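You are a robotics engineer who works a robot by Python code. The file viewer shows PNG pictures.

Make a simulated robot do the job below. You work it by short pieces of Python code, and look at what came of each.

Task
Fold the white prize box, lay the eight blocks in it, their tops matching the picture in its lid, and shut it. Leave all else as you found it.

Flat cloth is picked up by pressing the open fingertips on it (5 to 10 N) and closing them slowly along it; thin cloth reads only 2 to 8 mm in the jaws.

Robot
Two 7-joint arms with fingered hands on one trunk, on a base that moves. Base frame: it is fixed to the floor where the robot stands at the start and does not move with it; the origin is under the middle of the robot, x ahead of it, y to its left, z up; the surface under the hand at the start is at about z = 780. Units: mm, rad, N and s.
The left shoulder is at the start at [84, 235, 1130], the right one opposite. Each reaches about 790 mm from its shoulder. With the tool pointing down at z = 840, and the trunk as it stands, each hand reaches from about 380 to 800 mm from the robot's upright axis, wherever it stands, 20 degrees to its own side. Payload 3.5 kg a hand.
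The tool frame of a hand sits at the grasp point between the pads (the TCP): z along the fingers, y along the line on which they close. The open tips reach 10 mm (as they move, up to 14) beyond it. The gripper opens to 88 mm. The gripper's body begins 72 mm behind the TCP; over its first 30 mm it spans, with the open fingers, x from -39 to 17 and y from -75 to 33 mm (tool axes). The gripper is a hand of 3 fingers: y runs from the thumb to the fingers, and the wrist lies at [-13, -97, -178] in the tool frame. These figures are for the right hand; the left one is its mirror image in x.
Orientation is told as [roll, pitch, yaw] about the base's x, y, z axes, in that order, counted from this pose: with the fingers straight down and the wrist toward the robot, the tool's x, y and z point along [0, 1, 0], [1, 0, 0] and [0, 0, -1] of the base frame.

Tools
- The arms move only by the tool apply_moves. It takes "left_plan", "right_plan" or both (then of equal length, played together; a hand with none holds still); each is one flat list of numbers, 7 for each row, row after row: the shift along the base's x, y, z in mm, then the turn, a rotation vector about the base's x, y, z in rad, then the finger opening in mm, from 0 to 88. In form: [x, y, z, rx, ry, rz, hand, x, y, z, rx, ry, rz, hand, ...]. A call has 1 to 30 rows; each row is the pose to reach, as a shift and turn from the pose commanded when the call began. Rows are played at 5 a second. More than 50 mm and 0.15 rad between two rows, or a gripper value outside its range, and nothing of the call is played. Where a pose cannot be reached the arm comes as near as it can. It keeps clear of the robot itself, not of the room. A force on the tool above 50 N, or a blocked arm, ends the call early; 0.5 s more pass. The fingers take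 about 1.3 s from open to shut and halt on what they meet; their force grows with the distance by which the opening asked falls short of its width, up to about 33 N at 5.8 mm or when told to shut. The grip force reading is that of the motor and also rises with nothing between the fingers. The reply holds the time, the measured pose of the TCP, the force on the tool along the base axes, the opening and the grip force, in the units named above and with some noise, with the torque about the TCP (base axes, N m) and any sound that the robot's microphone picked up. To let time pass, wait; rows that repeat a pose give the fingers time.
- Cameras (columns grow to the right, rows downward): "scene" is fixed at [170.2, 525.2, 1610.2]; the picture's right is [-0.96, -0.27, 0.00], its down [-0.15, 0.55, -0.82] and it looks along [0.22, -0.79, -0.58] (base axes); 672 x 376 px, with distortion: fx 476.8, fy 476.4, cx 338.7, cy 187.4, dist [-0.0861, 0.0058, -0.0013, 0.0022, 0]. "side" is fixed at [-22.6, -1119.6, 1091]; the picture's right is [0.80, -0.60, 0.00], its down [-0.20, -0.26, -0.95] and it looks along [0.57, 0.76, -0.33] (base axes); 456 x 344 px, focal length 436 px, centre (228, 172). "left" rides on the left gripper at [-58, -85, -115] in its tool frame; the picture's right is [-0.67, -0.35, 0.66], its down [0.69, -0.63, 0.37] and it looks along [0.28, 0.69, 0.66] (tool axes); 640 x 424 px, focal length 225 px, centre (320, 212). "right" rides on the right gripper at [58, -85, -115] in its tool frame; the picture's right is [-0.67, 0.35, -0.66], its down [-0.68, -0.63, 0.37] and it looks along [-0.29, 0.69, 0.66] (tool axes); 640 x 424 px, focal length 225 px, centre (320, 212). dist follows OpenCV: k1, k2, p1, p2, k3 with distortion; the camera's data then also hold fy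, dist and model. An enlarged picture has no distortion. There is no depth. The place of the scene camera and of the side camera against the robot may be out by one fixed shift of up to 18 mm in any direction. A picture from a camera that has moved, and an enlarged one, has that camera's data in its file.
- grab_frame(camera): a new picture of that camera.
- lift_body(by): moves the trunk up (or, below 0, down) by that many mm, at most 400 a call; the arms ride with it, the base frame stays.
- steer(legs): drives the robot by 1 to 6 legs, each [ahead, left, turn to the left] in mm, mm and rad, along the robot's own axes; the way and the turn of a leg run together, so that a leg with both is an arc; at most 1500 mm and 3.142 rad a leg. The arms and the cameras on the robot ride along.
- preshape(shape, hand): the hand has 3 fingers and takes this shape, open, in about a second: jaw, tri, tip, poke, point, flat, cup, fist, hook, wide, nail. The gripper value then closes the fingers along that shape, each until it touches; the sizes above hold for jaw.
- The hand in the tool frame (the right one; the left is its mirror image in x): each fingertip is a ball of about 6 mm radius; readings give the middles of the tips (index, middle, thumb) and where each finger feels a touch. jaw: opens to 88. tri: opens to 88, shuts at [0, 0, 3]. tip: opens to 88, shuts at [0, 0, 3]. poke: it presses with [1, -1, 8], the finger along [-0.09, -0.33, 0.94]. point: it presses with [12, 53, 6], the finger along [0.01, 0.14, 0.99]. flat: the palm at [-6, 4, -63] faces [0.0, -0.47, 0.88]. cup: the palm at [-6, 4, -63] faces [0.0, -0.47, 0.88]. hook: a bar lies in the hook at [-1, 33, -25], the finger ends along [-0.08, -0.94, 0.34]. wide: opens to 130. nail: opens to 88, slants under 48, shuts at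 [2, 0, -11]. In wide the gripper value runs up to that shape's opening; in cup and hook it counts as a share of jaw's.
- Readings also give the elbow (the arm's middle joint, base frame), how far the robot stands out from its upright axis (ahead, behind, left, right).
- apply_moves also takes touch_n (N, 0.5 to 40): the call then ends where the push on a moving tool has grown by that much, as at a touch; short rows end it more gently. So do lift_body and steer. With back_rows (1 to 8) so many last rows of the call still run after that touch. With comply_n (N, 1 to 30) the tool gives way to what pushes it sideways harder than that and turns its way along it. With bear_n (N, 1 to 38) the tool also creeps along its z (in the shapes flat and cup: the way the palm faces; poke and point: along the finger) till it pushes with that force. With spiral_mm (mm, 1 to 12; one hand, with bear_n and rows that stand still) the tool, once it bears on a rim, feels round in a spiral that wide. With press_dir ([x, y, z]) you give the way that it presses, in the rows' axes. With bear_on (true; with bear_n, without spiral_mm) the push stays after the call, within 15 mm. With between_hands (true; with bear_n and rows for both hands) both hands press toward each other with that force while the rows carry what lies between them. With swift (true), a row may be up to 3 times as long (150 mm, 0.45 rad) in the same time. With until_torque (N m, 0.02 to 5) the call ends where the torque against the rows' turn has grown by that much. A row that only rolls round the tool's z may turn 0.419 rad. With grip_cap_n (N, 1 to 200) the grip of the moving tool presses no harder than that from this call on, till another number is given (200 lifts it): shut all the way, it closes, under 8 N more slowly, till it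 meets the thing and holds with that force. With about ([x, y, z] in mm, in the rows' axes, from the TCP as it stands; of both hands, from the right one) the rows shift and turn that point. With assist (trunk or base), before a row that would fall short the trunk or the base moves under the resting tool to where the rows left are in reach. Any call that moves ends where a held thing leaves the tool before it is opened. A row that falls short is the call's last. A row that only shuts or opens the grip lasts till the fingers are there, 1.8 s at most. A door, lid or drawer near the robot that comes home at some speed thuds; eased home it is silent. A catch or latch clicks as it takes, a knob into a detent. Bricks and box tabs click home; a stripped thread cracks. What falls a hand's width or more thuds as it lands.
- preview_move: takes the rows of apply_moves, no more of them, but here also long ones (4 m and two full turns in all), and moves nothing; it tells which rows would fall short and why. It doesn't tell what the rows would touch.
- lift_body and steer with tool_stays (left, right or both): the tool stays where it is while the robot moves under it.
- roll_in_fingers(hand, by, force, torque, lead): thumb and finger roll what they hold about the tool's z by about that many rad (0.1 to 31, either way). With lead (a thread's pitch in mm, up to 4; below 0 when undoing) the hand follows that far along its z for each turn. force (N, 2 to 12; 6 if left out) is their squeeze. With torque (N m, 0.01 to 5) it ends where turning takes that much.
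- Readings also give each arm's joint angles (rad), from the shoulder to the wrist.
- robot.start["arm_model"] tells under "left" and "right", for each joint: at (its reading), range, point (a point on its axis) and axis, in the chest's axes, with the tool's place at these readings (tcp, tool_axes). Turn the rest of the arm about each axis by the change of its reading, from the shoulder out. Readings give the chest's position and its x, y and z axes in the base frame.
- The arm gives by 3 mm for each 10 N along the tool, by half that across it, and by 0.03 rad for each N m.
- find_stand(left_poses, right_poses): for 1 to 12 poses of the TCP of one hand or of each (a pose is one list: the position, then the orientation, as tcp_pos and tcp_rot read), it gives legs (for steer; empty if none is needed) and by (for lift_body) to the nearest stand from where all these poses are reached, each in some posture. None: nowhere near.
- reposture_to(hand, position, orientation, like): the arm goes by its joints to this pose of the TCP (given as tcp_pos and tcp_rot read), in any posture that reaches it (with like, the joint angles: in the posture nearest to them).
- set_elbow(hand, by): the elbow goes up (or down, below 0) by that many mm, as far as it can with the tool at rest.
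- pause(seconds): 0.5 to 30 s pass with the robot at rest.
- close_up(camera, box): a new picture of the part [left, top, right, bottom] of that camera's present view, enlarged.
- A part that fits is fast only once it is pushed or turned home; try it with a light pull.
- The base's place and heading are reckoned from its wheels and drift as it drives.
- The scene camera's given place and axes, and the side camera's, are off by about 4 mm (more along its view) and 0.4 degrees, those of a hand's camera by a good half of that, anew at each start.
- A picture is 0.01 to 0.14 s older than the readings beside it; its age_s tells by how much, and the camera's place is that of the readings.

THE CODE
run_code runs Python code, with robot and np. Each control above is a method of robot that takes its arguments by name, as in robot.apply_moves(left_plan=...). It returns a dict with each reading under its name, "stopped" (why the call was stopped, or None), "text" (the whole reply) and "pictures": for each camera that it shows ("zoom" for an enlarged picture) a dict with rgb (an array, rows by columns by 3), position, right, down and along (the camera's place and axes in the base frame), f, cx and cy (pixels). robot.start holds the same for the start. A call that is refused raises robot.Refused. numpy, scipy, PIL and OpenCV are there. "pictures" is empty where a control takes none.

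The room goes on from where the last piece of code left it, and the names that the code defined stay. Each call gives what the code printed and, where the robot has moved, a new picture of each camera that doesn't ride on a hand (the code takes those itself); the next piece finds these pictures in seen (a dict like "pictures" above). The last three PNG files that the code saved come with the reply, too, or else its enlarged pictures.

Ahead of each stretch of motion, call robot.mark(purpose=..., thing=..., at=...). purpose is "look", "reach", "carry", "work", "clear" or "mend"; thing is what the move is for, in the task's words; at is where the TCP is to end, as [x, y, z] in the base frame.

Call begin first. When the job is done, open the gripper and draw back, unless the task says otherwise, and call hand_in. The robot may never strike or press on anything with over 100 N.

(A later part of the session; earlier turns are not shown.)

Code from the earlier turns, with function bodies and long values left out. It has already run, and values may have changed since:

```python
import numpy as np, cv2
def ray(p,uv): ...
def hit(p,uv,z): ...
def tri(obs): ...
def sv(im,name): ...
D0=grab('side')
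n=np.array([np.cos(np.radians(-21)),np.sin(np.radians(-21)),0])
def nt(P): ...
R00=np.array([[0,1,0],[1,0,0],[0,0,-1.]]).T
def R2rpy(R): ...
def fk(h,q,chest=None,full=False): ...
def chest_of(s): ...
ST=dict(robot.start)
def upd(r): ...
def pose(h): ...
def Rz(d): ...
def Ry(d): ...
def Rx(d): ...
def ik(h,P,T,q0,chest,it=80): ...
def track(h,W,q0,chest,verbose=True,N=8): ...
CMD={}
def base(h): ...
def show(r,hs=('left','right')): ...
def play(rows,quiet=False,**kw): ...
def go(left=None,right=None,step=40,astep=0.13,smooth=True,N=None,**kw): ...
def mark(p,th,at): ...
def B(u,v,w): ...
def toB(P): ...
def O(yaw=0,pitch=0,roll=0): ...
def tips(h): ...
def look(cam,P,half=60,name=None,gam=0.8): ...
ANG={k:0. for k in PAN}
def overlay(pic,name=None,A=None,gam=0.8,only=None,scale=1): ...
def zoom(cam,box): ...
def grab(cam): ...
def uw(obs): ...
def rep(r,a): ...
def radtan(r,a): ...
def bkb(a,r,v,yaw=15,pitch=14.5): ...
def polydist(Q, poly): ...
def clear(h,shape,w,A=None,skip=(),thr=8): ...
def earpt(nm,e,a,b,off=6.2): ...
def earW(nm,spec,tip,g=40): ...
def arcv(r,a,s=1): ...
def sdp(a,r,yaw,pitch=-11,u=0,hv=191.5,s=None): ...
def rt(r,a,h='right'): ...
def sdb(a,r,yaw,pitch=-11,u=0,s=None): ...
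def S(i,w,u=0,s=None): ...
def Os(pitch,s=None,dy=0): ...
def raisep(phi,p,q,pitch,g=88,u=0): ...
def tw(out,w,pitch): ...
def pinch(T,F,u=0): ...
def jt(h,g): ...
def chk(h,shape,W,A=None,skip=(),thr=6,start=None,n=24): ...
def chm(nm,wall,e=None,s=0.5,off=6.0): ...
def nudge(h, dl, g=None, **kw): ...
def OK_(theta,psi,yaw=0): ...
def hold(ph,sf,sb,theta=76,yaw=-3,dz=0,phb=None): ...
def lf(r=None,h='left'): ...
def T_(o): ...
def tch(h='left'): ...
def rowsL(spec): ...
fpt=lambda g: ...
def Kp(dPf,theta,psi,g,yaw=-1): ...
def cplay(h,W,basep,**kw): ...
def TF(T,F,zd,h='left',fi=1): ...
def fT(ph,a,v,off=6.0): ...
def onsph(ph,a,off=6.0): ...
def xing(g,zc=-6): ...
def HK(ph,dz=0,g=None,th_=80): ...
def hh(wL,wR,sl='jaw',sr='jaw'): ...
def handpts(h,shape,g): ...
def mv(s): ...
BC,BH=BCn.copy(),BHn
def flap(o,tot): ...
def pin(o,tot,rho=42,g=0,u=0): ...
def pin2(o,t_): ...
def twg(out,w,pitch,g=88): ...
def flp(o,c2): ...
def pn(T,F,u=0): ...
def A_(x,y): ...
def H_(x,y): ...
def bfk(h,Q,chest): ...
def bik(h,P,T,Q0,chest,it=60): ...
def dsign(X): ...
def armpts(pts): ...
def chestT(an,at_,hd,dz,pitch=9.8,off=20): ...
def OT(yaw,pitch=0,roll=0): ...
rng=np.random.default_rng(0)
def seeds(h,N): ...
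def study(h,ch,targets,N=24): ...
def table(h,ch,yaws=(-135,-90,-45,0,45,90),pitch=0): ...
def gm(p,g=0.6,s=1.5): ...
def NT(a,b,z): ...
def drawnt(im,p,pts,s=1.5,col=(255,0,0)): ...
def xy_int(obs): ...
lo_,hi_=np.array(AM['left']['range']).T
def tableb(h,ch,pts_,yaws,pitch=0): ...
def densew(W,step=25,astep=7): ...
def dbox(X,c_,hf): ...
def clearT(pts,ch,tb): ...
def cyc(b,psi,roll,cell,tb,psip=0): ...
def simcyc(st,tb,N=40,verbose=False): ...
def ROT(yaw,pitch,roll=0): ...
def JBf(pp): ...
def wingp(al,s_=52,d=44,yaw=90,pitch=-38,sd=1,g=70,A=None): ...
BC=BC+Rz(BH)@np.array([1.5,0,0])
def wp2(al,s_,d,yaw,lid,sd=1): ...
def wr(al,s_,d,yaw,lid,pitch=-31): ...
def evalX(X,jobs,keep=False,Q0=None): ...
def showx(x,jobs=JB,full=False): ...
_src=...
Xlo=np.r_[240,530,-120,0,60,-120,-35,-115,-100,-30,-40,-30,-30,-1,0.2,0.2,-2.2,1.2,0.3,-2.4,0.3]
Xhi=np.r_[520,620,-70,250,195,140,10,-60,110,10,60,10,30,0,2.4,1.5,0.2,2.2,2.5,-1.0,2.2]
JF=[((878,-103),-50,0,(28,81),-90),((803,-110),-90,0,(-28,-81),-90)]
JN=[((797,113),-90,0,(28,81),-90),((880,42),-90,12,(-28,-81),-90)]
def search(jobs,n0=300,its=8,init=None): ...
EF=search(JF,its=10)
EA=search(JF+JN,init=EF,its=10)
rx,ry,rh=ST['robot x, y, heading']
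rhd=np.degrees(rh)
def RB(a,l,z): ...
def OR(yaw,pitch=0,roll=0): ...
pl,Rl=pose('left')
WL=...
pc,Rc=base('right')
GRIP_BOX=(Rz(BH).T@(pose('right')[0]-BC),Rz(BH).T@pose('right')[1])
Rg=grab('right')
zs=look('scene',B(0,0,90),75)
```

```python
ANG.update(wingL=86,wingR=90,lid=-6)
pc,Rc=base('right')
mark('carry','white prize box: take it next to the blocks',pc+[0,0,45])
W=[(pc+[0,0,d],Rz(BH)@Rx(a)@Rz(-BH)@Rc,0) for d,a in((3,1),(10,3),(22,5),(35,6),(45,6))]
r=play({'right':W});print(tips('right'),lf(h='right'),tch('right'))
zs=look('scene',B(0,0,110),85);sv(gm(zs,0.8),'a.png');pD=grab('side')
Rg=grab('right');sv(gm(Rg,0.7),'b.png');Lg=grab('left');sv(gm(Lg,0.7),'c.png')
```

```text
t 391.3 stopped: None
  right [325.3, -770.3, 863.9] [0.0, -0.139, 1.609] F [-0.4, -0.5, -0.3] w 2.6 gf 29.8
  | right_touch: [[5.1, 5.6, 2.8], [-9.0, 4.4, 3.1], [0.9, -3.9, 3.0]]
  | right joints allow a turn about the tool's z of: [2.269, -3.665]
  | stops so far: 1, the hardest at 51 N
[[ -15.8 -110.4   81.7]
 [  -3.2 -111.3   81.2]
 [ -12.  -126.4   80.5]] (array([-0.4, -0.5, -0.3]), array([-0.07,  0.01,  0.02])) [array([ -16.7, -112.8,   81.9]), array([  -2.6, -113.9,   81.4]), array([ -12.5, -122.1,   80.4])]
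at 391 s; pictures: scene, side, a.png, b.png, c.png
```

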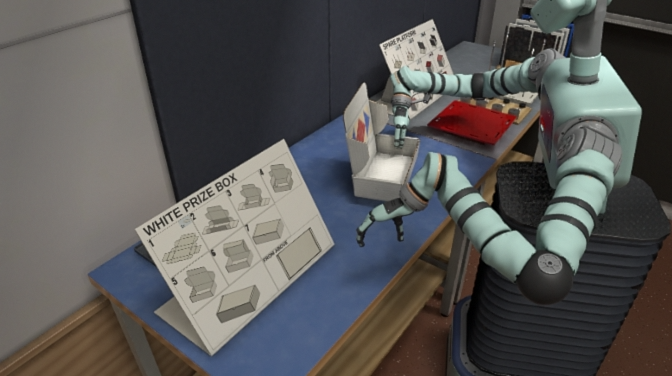

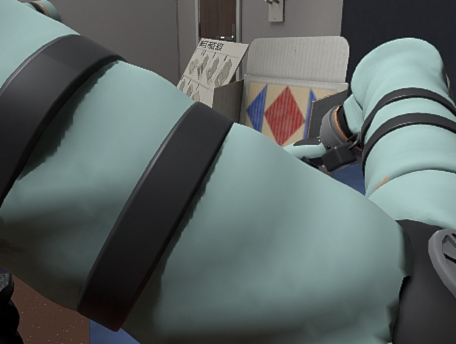

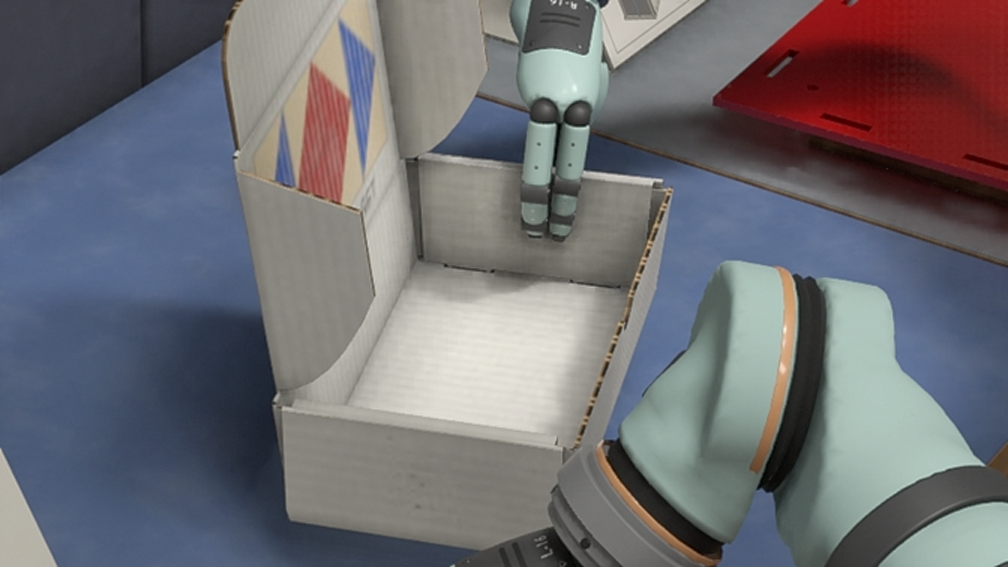

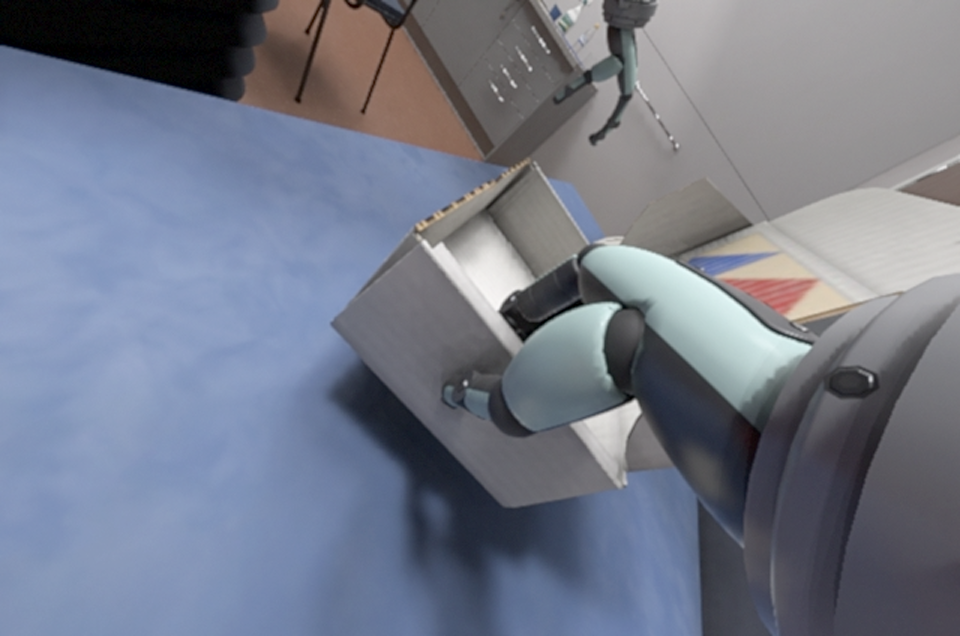

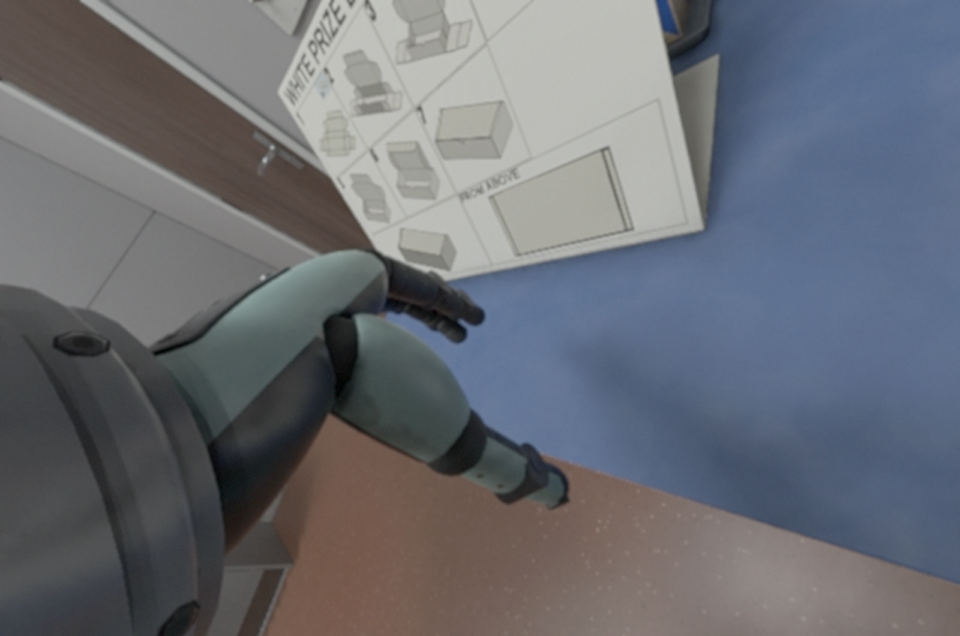

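```python
mark('carry','white prize box: take it next to the blocks',pose('right')[0]+[0,0,210])
r=upd(robot.lift_body(by=210));CMD.clear();show(r)
print({k:ST[k] for k in ST if k.startswith(('chest','robot','stands','trunk'))},ST['left_elbow'],ST['left_joint angles'],ST['right_elbow'])
Rg=grab('right');sv(gm(Rg,0.7),'b.png')
```

```text
t 394.4 stopped: None
  left [290.9, -260.2, 1119.2] [-0.002, -0.064, 0.44] F [-0.5, 0.4, -0.7] w 75.9 gf 0.1
  right [325.3, -769.0, 1074.4] [-0.002, -0.138, 1.613] F [-0.4, 0.1, -0.7] w 2.6 gf 30.2
  | right_touch: [[4.0, 5.8, 3.2], [-9.1, 4.0, 2.6], [-0.2, -4.0, 1.7]]
  | stops so far: 1, the hardest at 51 N
{'trunk travel left (down, up)': [-410.0, 44.0], 'robot x, y, heading': [-162.1, -615.4, 0.054], 'stands out': [551.0, 257.0, 573.0, 498.0], 'chest position': [-189.6, -617.5, 1335.1], 'chest axes': [[0.9986, 0.0525, -0.0091], [-0.0525, 0.9986, -0.0003], [0.0091, 0.0007, 1.0]]} [-33.7, -112.1, 1261.1] [0.606, 1.19, -0.576, 2.061, 1.216, -1.765, 1.773] [88.4, -1025.2, 1214.7]
at 394 s; pictures: scene, side, b.png
```

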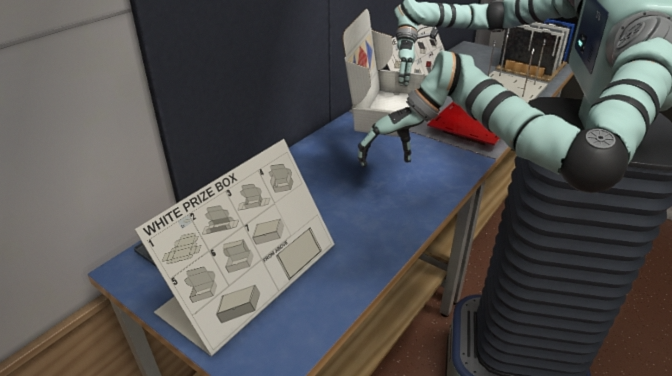

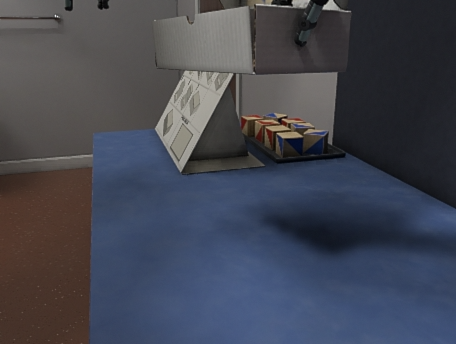

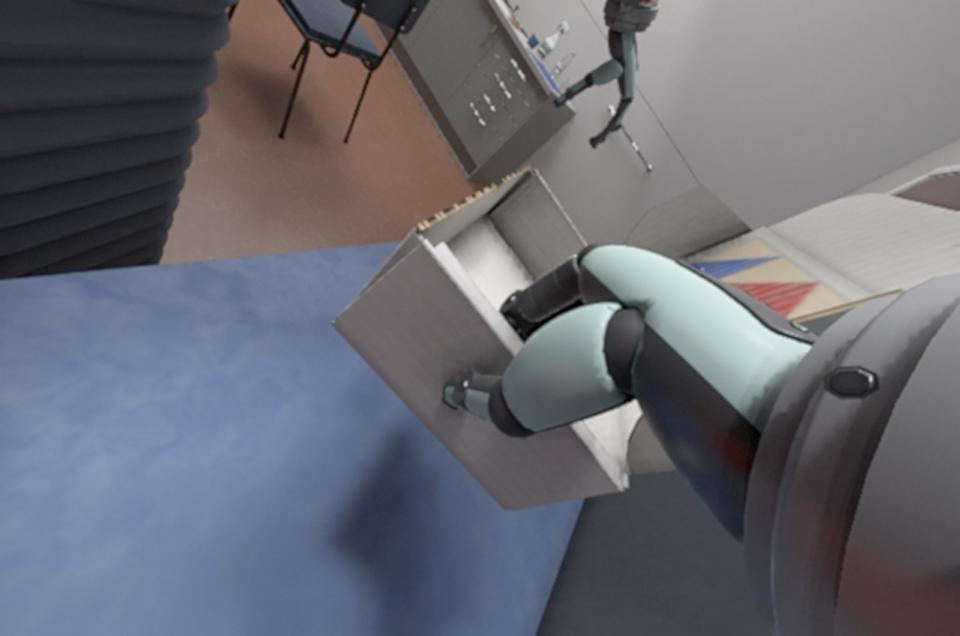

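```python
for nm,uv in(('chair',(283,137)),('chair',(347,141)),('cabinet',(470,178))): print(nm,nt(hit(Rg,A_(*uv),0)))
DB=zoom('side',[236,100,346,170]);sv(gm(DB,0.7,2),'a.png')
_src2=_src.replace("np.c_[hd,9.8*one,0*one]","np.c_[hd,9.8-9.3*dz/210,0*one]").replace("an+20*np.cos","an+(20-47*dz/210)*np.cos").replace("at_+20*np.sin","at_+(20-47*dz/210)*np.sin")
_src2=_src2.replace("own[:,:5]=1e3","own=np.minimum(own,np.hypot(np.maximum(np.hypot(Y[...,0]-an[:,None],Y[...,1]-at_[:,None])-205,0),np.maximum(Y[...,2]-(cp[:,2:3]-235),0)));own[:,:5]=1e3")
exec(_src2)
Xlo[1]=525
EA=search(JF+JN,init=EA,its=12);showx(EA[0],JF+JN,True)
```

```text
chair [-728.8  370.2    0. ]
chair [-792.4  779.3    0. ]
cabinet [-662.1 2011.7    0. ]
38.0 [ 381.  539. -118.  208.   60.  -50.  -14.  -68. -100.    6.  -29.  -10.  -30.   -0.] [  9.  60. 107.   1.] 0.0 0.37 [-0.03  0.42  0.8   2.06  1.   -1.52  0.93]
35.0 [ 366.  539. -116.  206.   60.  -38.  -17.  -64.  -42.    6.  -20.   -6.  -24.   -0.] [ 11.  65. 107.  12.] 0.001 0.27 [ 0.03  0.35  0.77  2.13  0.84 -1.59  0.91]
35.0 [ 366.  543. -116.  201.   60.  -53.  -21.  -64.  -52.    8.  -27.   -3.  -29.   -0.] [ 10.  64. 107.  20.] 0.001 0.29 [ 0.05  0.35  0.77  2.06  0.83 -1.41  0.82]
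33.0 [ 398.  531. -120.  231.   66.  -36.   -9.  -63.   49.   10.  -40.    3.  -17.   -1.] [  7.  65. 107.   1.] 0.0 0.31 [ 0.07  0.28  0.75  2.16  0.76 -1.88  1.04]
[ 381.  539. -118.  208.   60.  -50.  -14.  -68. -100.    6.  -29.  -10.  -30.   -0.] [  9.  60. 107.   1.] [0.] [0.37] [-0.03  0.42  0.8   2.06  1.   -1.52  0.93]
0 [ 830. -101. 1020.] [ 0.2   0.77  0.65  1.3   0.79 -1.71  0.93] [ 745.  243. 1133.] [ 58. 106. 254. 167.] 0.0
1 [ 878. -103.  890.] [ 0.09  0.67  0.51  1.    0.24 -0.91  0.99] [ 738.  275. 1105.] [ 36.  98. 229. 142.] 0.0
2 [ 878. -103.  826.] [ 0.22  0.68  0.42  0.6   0.05 -0.57  1.02] [ 718.  242. 1114.] [ 22.  98. 222. 148.] 0.0
3 [ 878. -103.  890.] [ 0.09  0.67  0.51  1.    0.24 -0.91  0.99] [ 737.  275. 1104.] [ 36.  98. 229. 142.] 0.0
4 [ 830. -101. 1020.] [ 0.2   0.76  0.65  1.3   0.79 -1.72  0.92] [ 744.  242. 1132.] [ 57. 106. 253. 166.] 0.0
5 [ 690.  -50. 1112.] [-0.02  0.41  0.81  2.06  1.   -1.53  0.92] [ 705.  338. 1060.] [ 28. 168. 253.  89.] 0.0
6 [ 500.   31. 1100.] [ 0.08  0.21  0.27  2.4   0.76 -2.05  1.22] [ 625.  337. 1038.] [ 44. 255. 216.  40.] 0.0
7 [463.  85. 960.] [-0.17  0.22 -0.17  2.2   0.19 -1.64  1.17] [ 657.  410. 1034.] [ 76. 224. 175.  31.] 0.0
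8 [479.  31. 828.] [-0.08  0.35 -0.24  1.66 -0.   -1.1   1.25] [ 674.  369. 1042.] [ 16. 207. 107.  56.] 0.0
9 [463.  85. 960.] [-0.17  0.23 -0.18  2.2   0.2  -1.65  1.18] [ 658.  409. 1034.] [ 75. 222. 175.  33.] 0.0
10 [ 500.   31. 1100.] [ 0.09  0.18  0.29  2.4   0.75 -2.06  1.19] [ 616.  339. 1037.] [ 49. 264. 216.  34.] 0.0
11 [ 690.  -50. 1112.] [-0.02  0.41  0.8   2.06  1.   -1.53  0.92] [ 705.  338. 1060.] [ 28. 167. 253.  90.] 0.0
14 [ 803. -110.  826.] [ 0.17  0.64  0.52  0.69  1.14 -0.57 -0.53] [ 721.  260. 1104.] [ 20.  89. 235. 139.] 0.0
20 [317.  89. 828.] [ 0.18  0.15 -0.53  1.49  0.07 -1.49  1.58] [ 576.  331. 1038.] [ 69. 292. 140.  18.] 0.0
26 [797. 113. 826.] [-0.47  0.3   0.62  1.62  0.95 -0.93 -0.06] [ 736.  479. 1071.] [ 68.  89. 306.  74.] 0.0
32 [479.  31. 828.] [-0.06  0.41 -0.31  1.66  0.02 -1.13  1.34] [ 685.  357. 1048.] [  9. 195. 107.  69.] 0.0
38 [880.  42. 826.] [-0.3   0.52  0.6   1.28  0.83 -0.81 -0.13] [ 765.  400. 1083.] [ 86.  65. 309. 113.] 0.0
44 [317.  89. 828.] [ 0.19  0.17 -0.55  1.49  0.09 -1.5   1.61] [ 578.  326. 1039.] [ 64. 292. 140.  21.] 0.0
at 394 s; pictures: a.png
```

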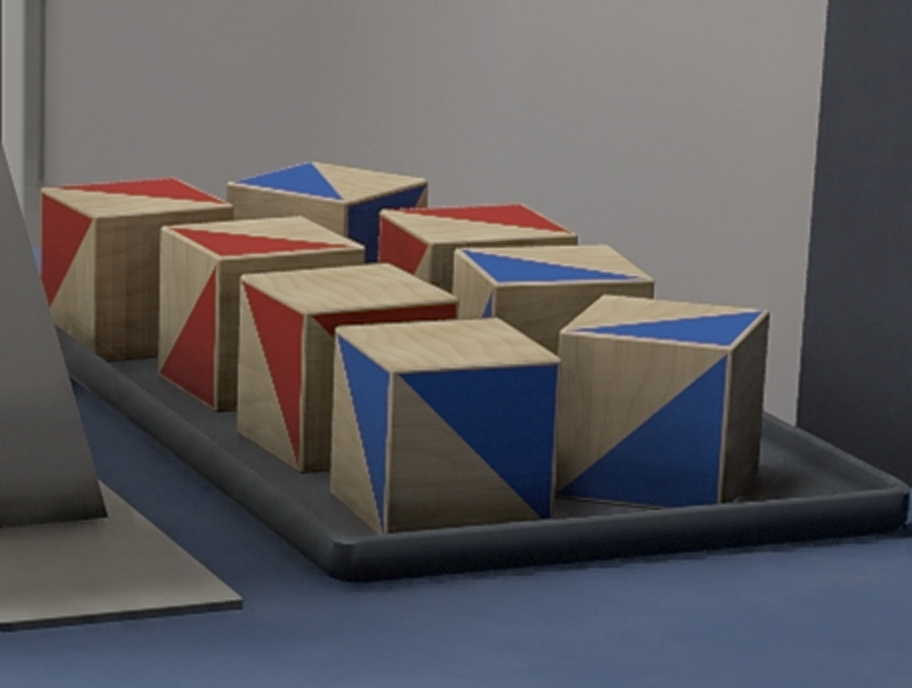

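```python
def chestT(an,at_,hd,dz):
    return (np.array([an,at_,1121+dz*1.02])+Rz(hd)@np.array([20-47*dz/210,0,0]),Rz(hd)@Ry(9.8-9.3*dz/210))
def armpts(pts):
    o=[];rr=[]
    for i,j,ra,rb in((1,3,55,48),(3,5,48,43),(5,5,52,52)):
        for s in np.linspace(0,1,9 if i!=j else 1): o.append(pts[:,i]*(1-s)+pts[:,j]*s);rr.append(ra+(rb-ra)*s)
    return np.stack(o,1),np.array(rr)
def clr(pts,ch,ax):
    Y,rr=armpts(pts);Xc=(Y-ch[0])@ch[1]
    wall=np.minimum(np.where(Y[...,1]<30,960,975)-Y[...,0],dbox(Y,np.array([960,380,1140]),np.array([28,110,90])))
    own=np.minimum(dbox(Xc,np.array([-10,0,-50]),np.array([105,135,180])),np.hypot(np.maximum(np.hypot(Y[...,0]-ax[0],Y[...,1]-ax[1])-205,0),np.maximum(Y[...,2]-(ch[0][2]-235),0)));own[:,:5]=1e3
    return np.array([(d-rr).min(1) for d in(dsign(Y),wall,own)]).T
SEED=np.array([[0.1+1.7*s,0.5+0.7*s,0.5-2.4*s,1.6,j5,-1.3,0.6+1.4*s] for s in np.linspace(0,1,9) for j5 in(0.3,1.3)])
def best(st,tg):
    ch=chestT(*st);N=len(SEED);P=np.repeat(np.array([w[0] for w in tg],float),N,0);T=np.repeat(np.array([w[1] for w in tg]),N,0)
    Q,e,pts=bik('left',P,T,np.tile(SEED,(len(tg),1)),ch,it=30);cl=clr(pts,ch,st)
    mg=np.minimum((np.minimum(Q-lo_,hi_-Q)+[0,0,0,0.25,0,0,0]).min(1),-Q[:,5]-0.2);mg=np.minimum(mg,Q[:,3]-0.1)
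    sc=np.minimum(cl.min(1),mg*140)-2000*np.maximum(e-0.005,0);sc=sc.reshape(len(tg),N);j=sc.argmax(1);ii=j+np.arange(len(tg))*N
    return sc.max(1),Q[ii],cl[ii],pts[ii,3]
def TG(tb): return [((797,113,826),OT(-90)),((797,113,950),OT(-90)),((868,118,826),OT(-60)),((880,42,826),OT(-90,0,12)),((803,-37,826),OT(-90)),((878,-103,826),OT(-50,-5)),((803,-110,826),OT(-90,-10)),((800,-20,1110),OT(-80,-10)),((478,tb-27,828),OT(-90,-8)),((478,tb+27,828),OT(-90)),((318,tb-27,828),OT(-90,-8)),((318,tb+27,828),OT(-90)),((470,tb+10,1100),OT(-90,-10))]
out=[]
for an in(360,400,440,480):
    for hd in(-90,-100,-110):
        for dz in(60,130,200):
            s_=best((an,532,hd,dz),TG(130))[0];out.append((s_.min(),an,hd,dz,s_.round()))
for o in sorted(out,key=lambda o:-o[0])[:8]: print(o[1:4],o[4])
```

```text
(400, -90, 130) [72. 84. 76. 68. 78. 35. 55. 76. 41. 36. 59. 30. 51.]
(440, -90, 130) [72. 66. 68. 63. 78. 71. 66. 80. 37. 26. 53. 42. 46.]
(400, -90, 60) [72. 82. 76. 68. 78. 72. 72. 52. 23. 34. 57. 48. 46.]
(480, -100, 200) [48. 43. 62. 53. 78. 32. 43. 72. 33. 21. 32. 34. 28.]
(480, -90, 130) [71. 60. 54. 61. 78. 76. 74. 82. 32. 21. 32. 36. 40.]
(440, -90, 60) [72. 64. 75. 68. 78. 71. 74. 49. 21. 27. 53. 54. 57.]
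(440, -100, 130) [72. 72. 76. 61. 71. 72. 69. 75. 24. 18. 62. 42. 18.]
(480, -90, 60) [72. 63. 75. 68. 78. 76. 74. 48. 18. 24. 46. 46. 52.]
at 394 s; pictures: none, as the robot has not moved
```

```python
for st in((420,532,-90,120),(410,532,-82,110),(390,532,-85,90)):
    for tb in(90,130,180):
        s_,Q_,c_,el=best(st,TG(tb));print(st,tb,s_.round())
st=(410,532,-86,110);tg=TG(120);s_,Q_,c_,el=best(st,tg)
for w,a,b,c2,d in zip(tg,s_,Q_,c_,el): print(w[0],round(a),b.round(2),c2.round(),d.round())
```

```text
(420, 532, -90, 120) 90 [72. 77. 76. 66. 77. 75. 69. 74. 38. 45. 63. 66. 74.]
(420, 532, -90, 120) 130 [72. 77. 76. 66. 77. 75. 69. 74. 37. 30. 62. 35. 50.]
(420, 532, -90, 120) 180 [  72.   77.   76.   66.   77.   75.   69.   74.   11.  -18.   16.  -12. -108.]
(410, 532, -82, 110) 90 [ 72.  79.  76.  68.  78. -33.  50.  74.  32.  38.  48.  52.  87.]
(410, 532, -82, 110) 130 [ 72.  79.  76.  68.  78. -33.  50.  74.  31.  33.  51.  33.  68.]
(410, 532, -82, 110) 180 [ 72.  79.  76.  68.  78. -33.  50.  74.  14. -14.  13. -15.  40.]
(390, 532, -85, 90) 90 [72. 83. 76. 68. 78. 59. 64. 64. 30. 38. 69. 69. 74.]
(390, 532, -85, 90) 130 [72. 83. 76. 68. 78. 59. 64. 64. 32. 35. 58. 32. 55.]
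(390, 532, -85, 90) 180 [  72.   83.   76.   68.   78.   59.   64.   64.   21.    1.    9.  -10. -138.]
(797, 113, 826) 72 [ 0.08  0.57 -0.    1.8   0.89 -1.31  0.45] [ 72.  88. 109.] [816. 496. 976.]
(797, 113, 950) 81 [ 0.26  0.35  0.33  2.05  1.13 -2.03  0.57] [86. 84. 81.] [766. 438. 959.]
(868, 118, 826) 76 [ 0.11  0.38  0.22  1.76  0.58 -1.46  0.78] [88. 76. 78.] [771. 485. 953.]
(880, 42, 826) 68 [ 0.32  0.5   0.12  1.44  0.72 -1.25  0.15] [100.  68. 109.] [801. 420. 982.]
(803, -37, 826) 72 [ 0.6   0.62 -0.28  1.14  0.94 -1.06  0.36] [ 78.  72. 144.] [ 814.  346. 1031.]
(878, -103, 826) 48 [ 1.18  0.62 -1.63  0.44  1.27 -0.66  1.37] [ 69.  92. 160.] [ 769.  241. 1128.]
(803, -110, 826) 59 [ 0.8   0.52 -0.28  0.72  0.93 -0.68  0.04] [ 59.  92. 147.] [ 777.  292. 1055.]
(800, -20, 1110) 71 [ 0.78  0.49  0.24  1.76  1.03 -2.09  0.84] [ 71. 100. 148.] [ 784.  297. 1054.]
(478, 93, 828) 33 [ 1.45  0.46 -2.01  1.8   0.74 -1.43  2.6 ] [ 33. 186.  71.] [ 706.  204. 1181.]
(478, 147, 828) 40 [ 1.47  0.48 -2.01  1.93  0.86 -1.45  2.61] [ 40. 183.  43.] [ 709.  203. 1188.]
(318, 93, 828) 59 [ 1.37  0.02 -1.78  1.34  0.91 -1.53  2.42] [ 76. 227.  70.] [ 582.  223. 1129.]
(318, 147, 828) 42 [ 1.49  0.01 -1.87  1.49  1.12 -1.51  2.53] [105. 228.  42.] [ 571.  215. 1161.]
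(470, 130, 1100) 64 [ 1.41  0.68 -1.1   2.3   1.61 -2.35  2.5 ] [133. 129. 135.] [ 764.  216. 1216.]
at 394 s; pictures: none, as the robot has not moved
```

```python
Pt=RB(485,372,1128);Rt=OR(5,-8)
q,e=ik('left',Pt,Rt,[0.45,0.5,0.3,1.8,1.0,-1.9,0.8],chest_of(ST));pts=fk('left',q,chest_of(ST),True)[2];print(q.round(2),e,(Rz(-rhd)@(pts[3]-[rx,ry,0])).round())
mark('reach','blocks on the tray: left elbow low for the way there',Pt)
r=upd(robot.reposture_to(hand='left',position=[float(x) for x in Pt],orientation=[float(x) for x in R2rpy(Rt)],like=[float(x) for x in q]));CMD.clear();show(r);print(ST['left_joint angles'],(Rz(-rhd)@(np.array(ST['left_elbow'])-[rx,ry,0])).round(),ST['stands out'])
def leg(a,b):
    # constant-twist leg from pose a to pose b, both (n,t,heading deg) in the table frame
    w=np.radians(b[2]-a[2]);D=(Rz(-a[2])@np.array([b[0]-a[0],b[1]-a[1],0]))[:2]
    V=np.eye(2) if abs(w)<1e-6 else np.array([[np.sin(w),-(1-np.cos(w))],[1-np.cos(w),np.sin(w)]])/w
    return [float(x) for x in np.linalg.solve(V,D)]+[float(w)]
def me(): x,y,h=ST['robot x, y, heading'];p=nt(np.array([x,y,0]));return (p[0],p[1],np.degrees(h)+21)
print(me(),leg(me(),(-50,170,0)),leg((-50,170,0),(415,640,-90)))
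```

```text
[ 0.37  0.48  0.26  1.97  1.05 -1.96  0.76] 7.477597535983081e-05 [ 149.  377. 1100.]
t 395.8 stopped: None
  left [302.2, -218.9, 1127.0] [-0.002, -0.138, 0.141] F [-0.8, -0.2, -0.1] w 75.9 gf 0.0
  right [325.2, -768.7, 1073.6] [0.003, -0.142, 1.611] F [0.7, -0.2, -0.4] w 2.2 gf 29.8
  | right_touch: [[5.7, 5.3, 2.7], [-10.3, 5.0, 2.8], [0.3, -3.4, 2.9]]
  | stops so far: 1, the hardest at 51 N
[0.312, 0.86, 0.005, 1.962, 1.152, -1.674, 0.962] [ 121.  460. 1161.] [552.0, 257.0, 538.0, 497.0]
(np.float64(69.2), np.float64(-632.6), np.float64(24.093972093706444)) [51.316105456804365, 815.8005304008626, -0.4205191429188092] [-3.926990816987282, 734.3472827766143, -1.5707963267948966]
at 396 s; pictures: scene, side
```

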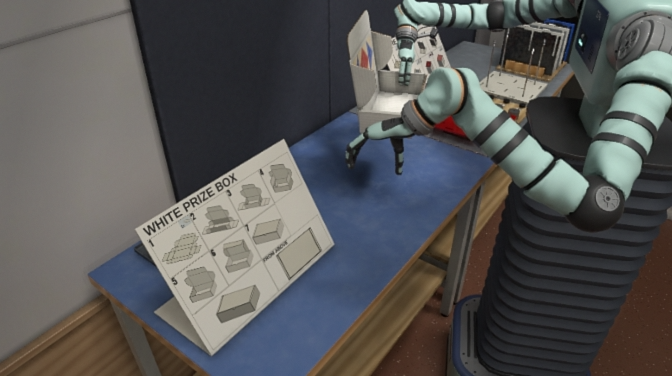

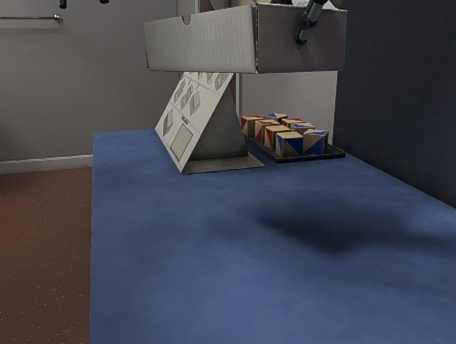

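```python
L1_=leg(me(),(-50,170,0))
mark('carry','white prize box: take it next to the blocks',NT(440,20,1074))
r=upd(robot.steer(legs=[L1_]));CMD.clear();show(r);print(me())
Lg=grab('left');im=gm(Lg,0.7);drawnt(im,Lg,[(333,-820,780),(333,273,780),(955,273,780),(955,-820,780)]);drawnt(im,Lg,[(415+270*np.cos(a),560+270*np.sin(a),0) for a in np.linspace(0,6.29,25)],col=(255,255,0));drawnt(im,Lg,[(975,273,0),(975,1500,0)],col=(0,255,0));sv(im,'a.png')
Rg=grab('right');sv(gm(Rg,0.7),'b.png')
```

```text
t 400.7 stopped: None
  left [599.6, 340.9, 1126.8] [0.001, -0.14, -0.281] F [-0.7, 0.8, -0.1] w 75.9 gf 0.0
  right [394.5, -172.6, 1073.7] [0.001, -0.143, 1.192] F [0.3, 0.2, -0.7] w 2.2 gf 30.3
  | right_touch: [[4.6, 5.7, 2.7], [-10.3, 4.1, 3.4], [-1.0, -4.6, 2.8]]
  | stops so far: 1, the hardest at 51 N
(np.float64(-53.6), np.float64(162.2), np.float64(0.029744698211871423))
at 401 s; pictures: scene, side, a.png, b.png
```

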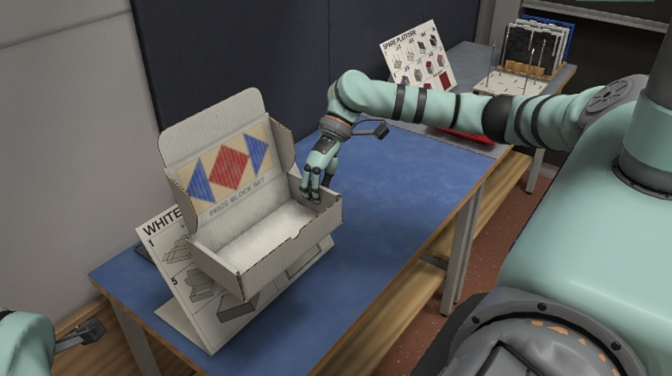

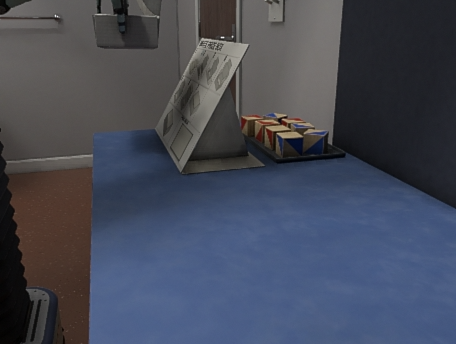

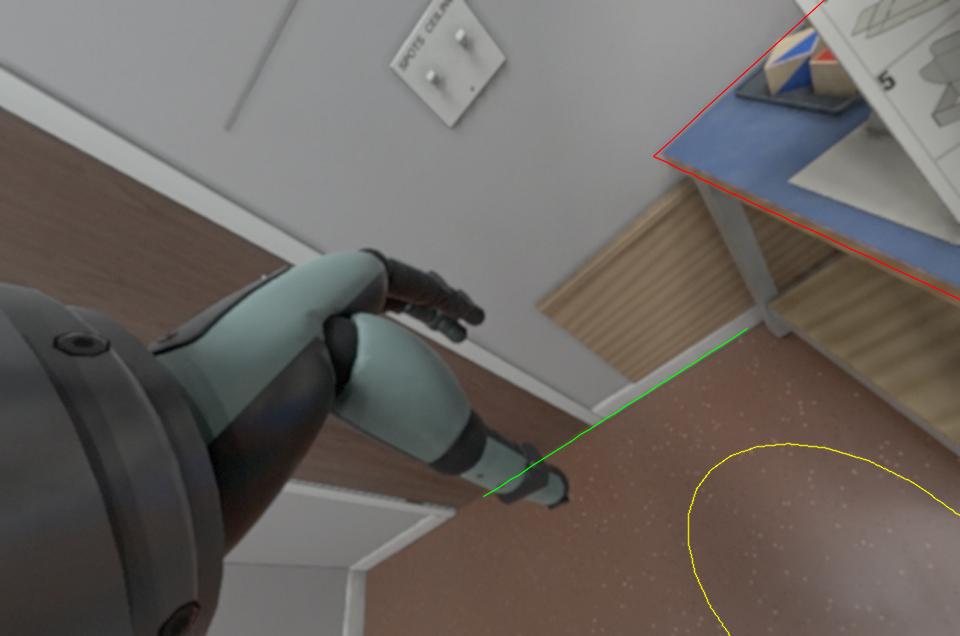

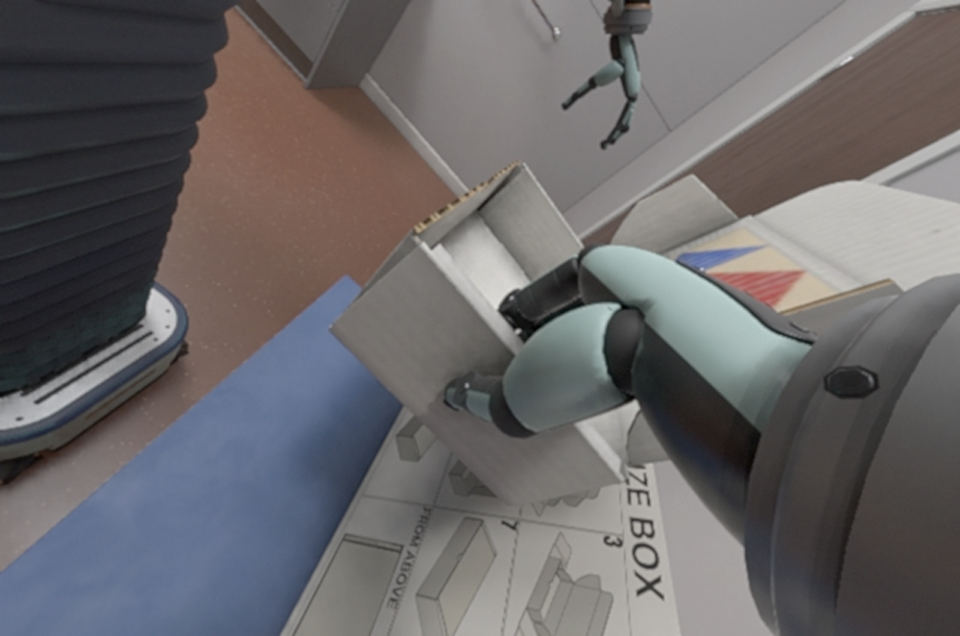

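```python
def hitn(p,uv,nn): o,d=ray(p,uv);return o+d*(nn-o@n)/(d@n)
print('skirting',nt(hit(Lg,A_(597,423),0)),nt(hit(Lg,A_(755,322),0)),'leg',nt(hit(Lg,A_(781,337),0)),'table corner',nt(hit(Lg,A_(663,153),780)))
for uv in((452,127),(507,62),(390,63)): print(nt(hitn(Lg,A_(*uv),975)))
print('toggle',nt(tri([(Lg,A_(461,36)),(D0,H_(533,5))])[0]),nt(tri([(Lg,A_(452,127)),(D0,H_(539,43))])[0]))
q=np.array(ST['left_joint angles']);print(nt(np.array(ST['left_elbow'])),ST['stands out'])
```

```text
skirting [980.5 869.4   0. ] [979.9 245.7   0. ] leg [897.3 233.6   0. ] table corner [942.2 261.  780. ]
[ 975.   497.6 1089.3]
[ 975.   374.3 1085.9]
[ 975.   497.9 1210.8]
toggle [ 930.2  407.2 1157.5] [ 976.5  497.5 1091.1]
[  72.2  620.5 1162.6] [551.0, 256.0, 539.0, 497.0]
at 401 s; pictures: none, as the robot has not moved
```

```python
mark('reach','blocks on the tray: left elbow low, clear of the wall switch',pose('left')[0])
r=upd(robot.set_elbow(hand='left',by=-70));show(r,('left',));print(ST['left_joint angles'],nt(np.array(ST['left_elbow']))-[me()[0],me()[1],0],ST['stands out'])
```

```text
t 401.8 stopped: None
  left [599.6, 337.9, 1128.2] [-0.001, -0.14, -0.281] F [0.3, -0.3, -0.6] w 75.9 gf 0.0
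  | right_touch: [[4.7, 3.9, 3.2], [-10.1, 3.5, 2.6], [0.0, -4.8, 2.2]]
  | stops so far: 1, the hardest at 51 N
[0.382, 0.412, 0.314, 1.969, 1.03, -1.995, 0.703] [ 159.8  356.3 1097.1] [552.0, 256.0, 433.0, 499.0]
at 402 s; pictures: scene, side
```

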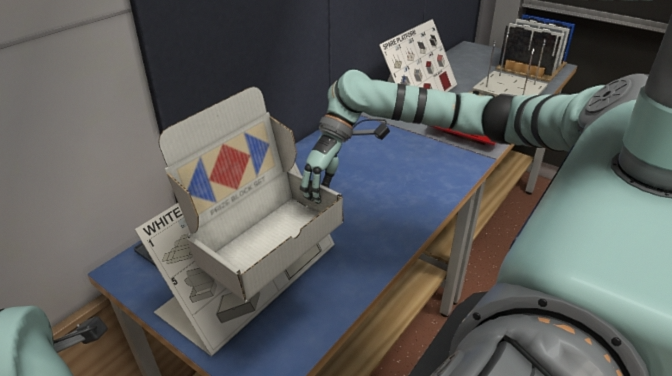

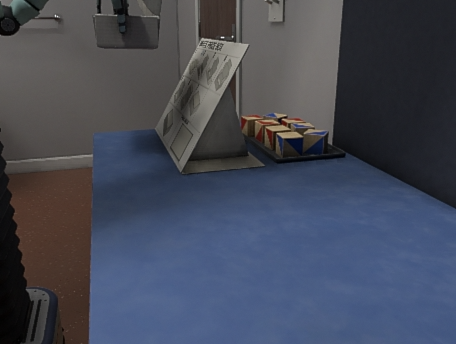

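```python
L2_=leg(me(),(410,620,-90));print(L2_)
mark('carry','white prize box: take it next to the blocks',NT(265,135,1074))
r=upd(robot.steer(legs=[L2_]));CMD.clear();show(r);print(me())
TBL=[(333,-820,780),(333,273,780),(950,273,780),(950,-820,780)];SGN=[(524,241,785),(524,-174,785),(675,-174,1046),(675,241,1046),(524,241,785)];TRY=[(749,160,793),(749,-163,793),(931,-163,793),(931,160,793),(749,160,793)]
Lg=grab('left');Rg=grab('right')
for p,nm in((Lg,'a.png'),(Rg,'b.png')):
    im=gm(p,0.7)
    for pl_ in(TBL,SGN,TRY): drawnt(im,p,pl_)
    sv(im,nm)
```

```text
[4.743529455262437, 723.8730888266546, -1.5713154697137057]
t 406.2 stopped: None
  left [785.5, -159.4, 1127.9] [0.004, -0.139, -1.839] F [-0.3, 0.9, 0.5] w 75.9 gf 0.0
  right [270.4, 39.9, 1074.5] [0.001, -0.145, -0.37] F [0.3, 1.0, -0.5] w 2.4 gf 30.4
  | right_touch: [[5.5, 4.4, 3.2], [-8.7, 3.1, 2.3], [0.3, -4.3, 3.2]]
  | stops so far: 1, the hardest at 51 N
  | cut short: leg 1
(np.float64(409.9), np.float64(619.5), np.float64(-89.35167134219655))
at 406 s; pictures: scene, side, a.png, b.png
```

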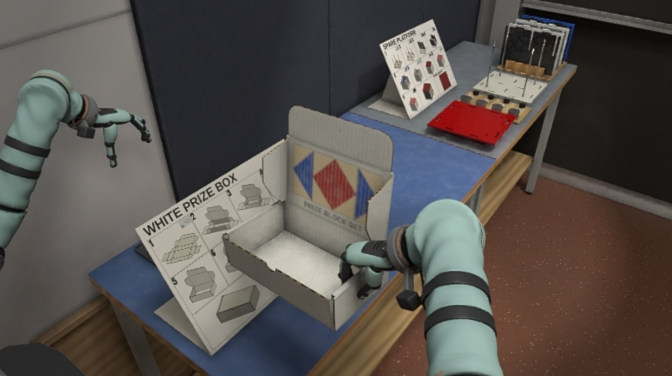

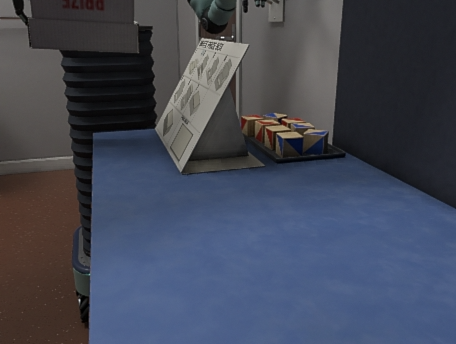

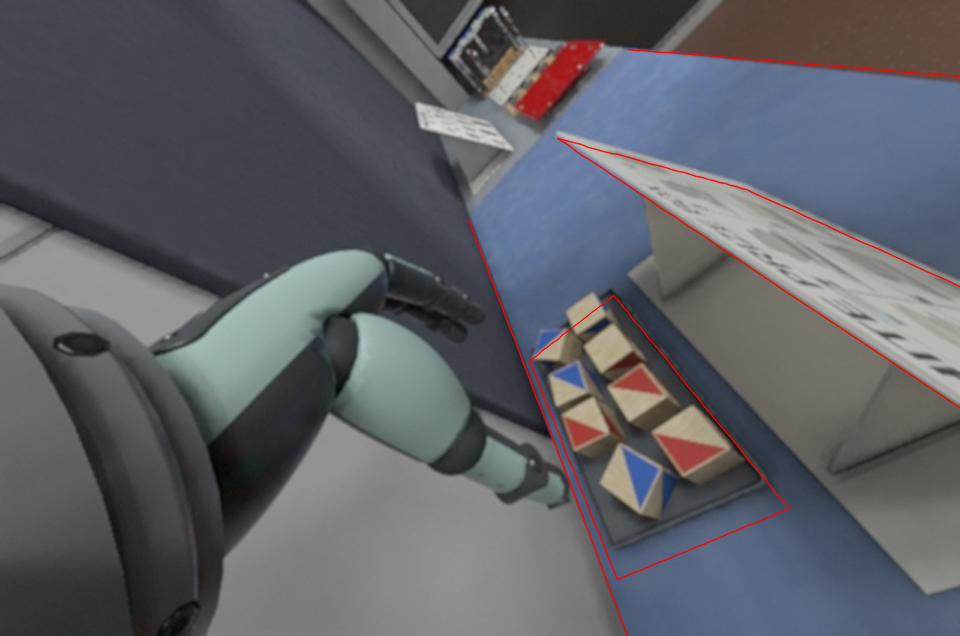

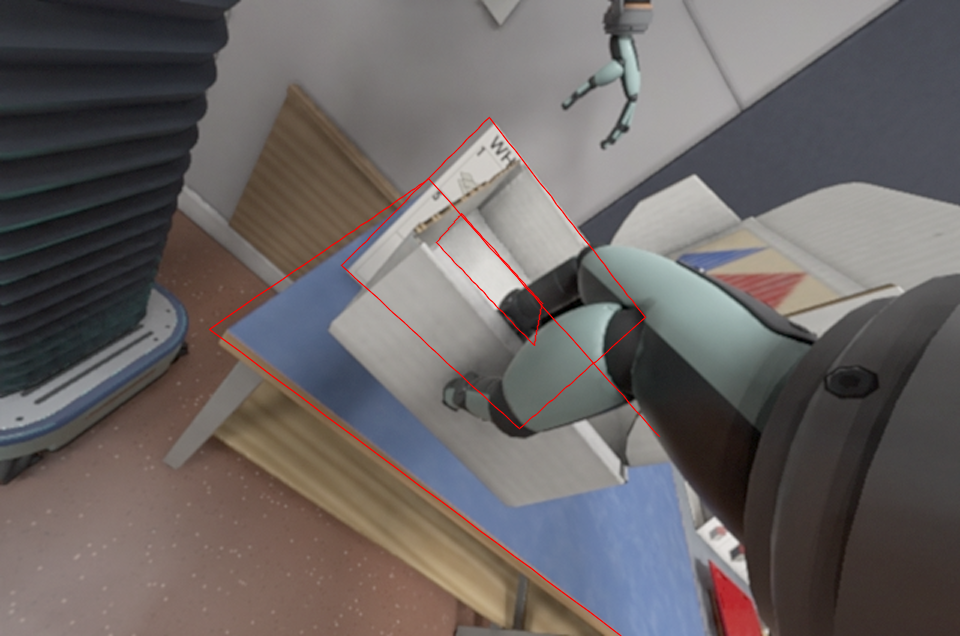

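```python
print(r['text'][-400:])
Ra=zoom('right',[120,150,280,256]);sv(gm(Ra,0.7),'a.png')
La=zoom('left',[330,180,540,370]);sv(gm(La,0.7),'b.png')
Rb=zoom('right',[270,50,390,130]);sv(gm(Rb,0.7),'c.png')
print([nt(hit(Rg,A_(*uv),780)) for uv in((222,337),(300,394),(600,626))],nt(hit(Rg,A_(348,268),783)))
```

```text
78, 0.826, -0.625, 1.438, 2.222, -1.546, -0.63]
right_elbow: [131.7, 359.7, 1215.8]
trunk travel left (down, up): [-410.0, 44.0]
robot x, y, heading: [604.7, 431.4, -1.926]
stands out: [551.0, 255.0, 431.0, 499.0]
chest position: [613.8, 452.8, 1336.5]
chest axes: [[-0.3495, -0.9369, -0.0083], [0.9369, -0.3496, 0.0013], [-0.0041, -0.0073, 1.0]]
stops so far: 1, the hardest at 51 N
cut short: leg 1
[array([334.1, 259.7, 780. ]), array([335.2, 161.9, 780. ]), array([ 325.3, -432.7,  780. ])] [531.  232.7 783. ]
at 406 s; pictures: a.png, b.png, c.png
```

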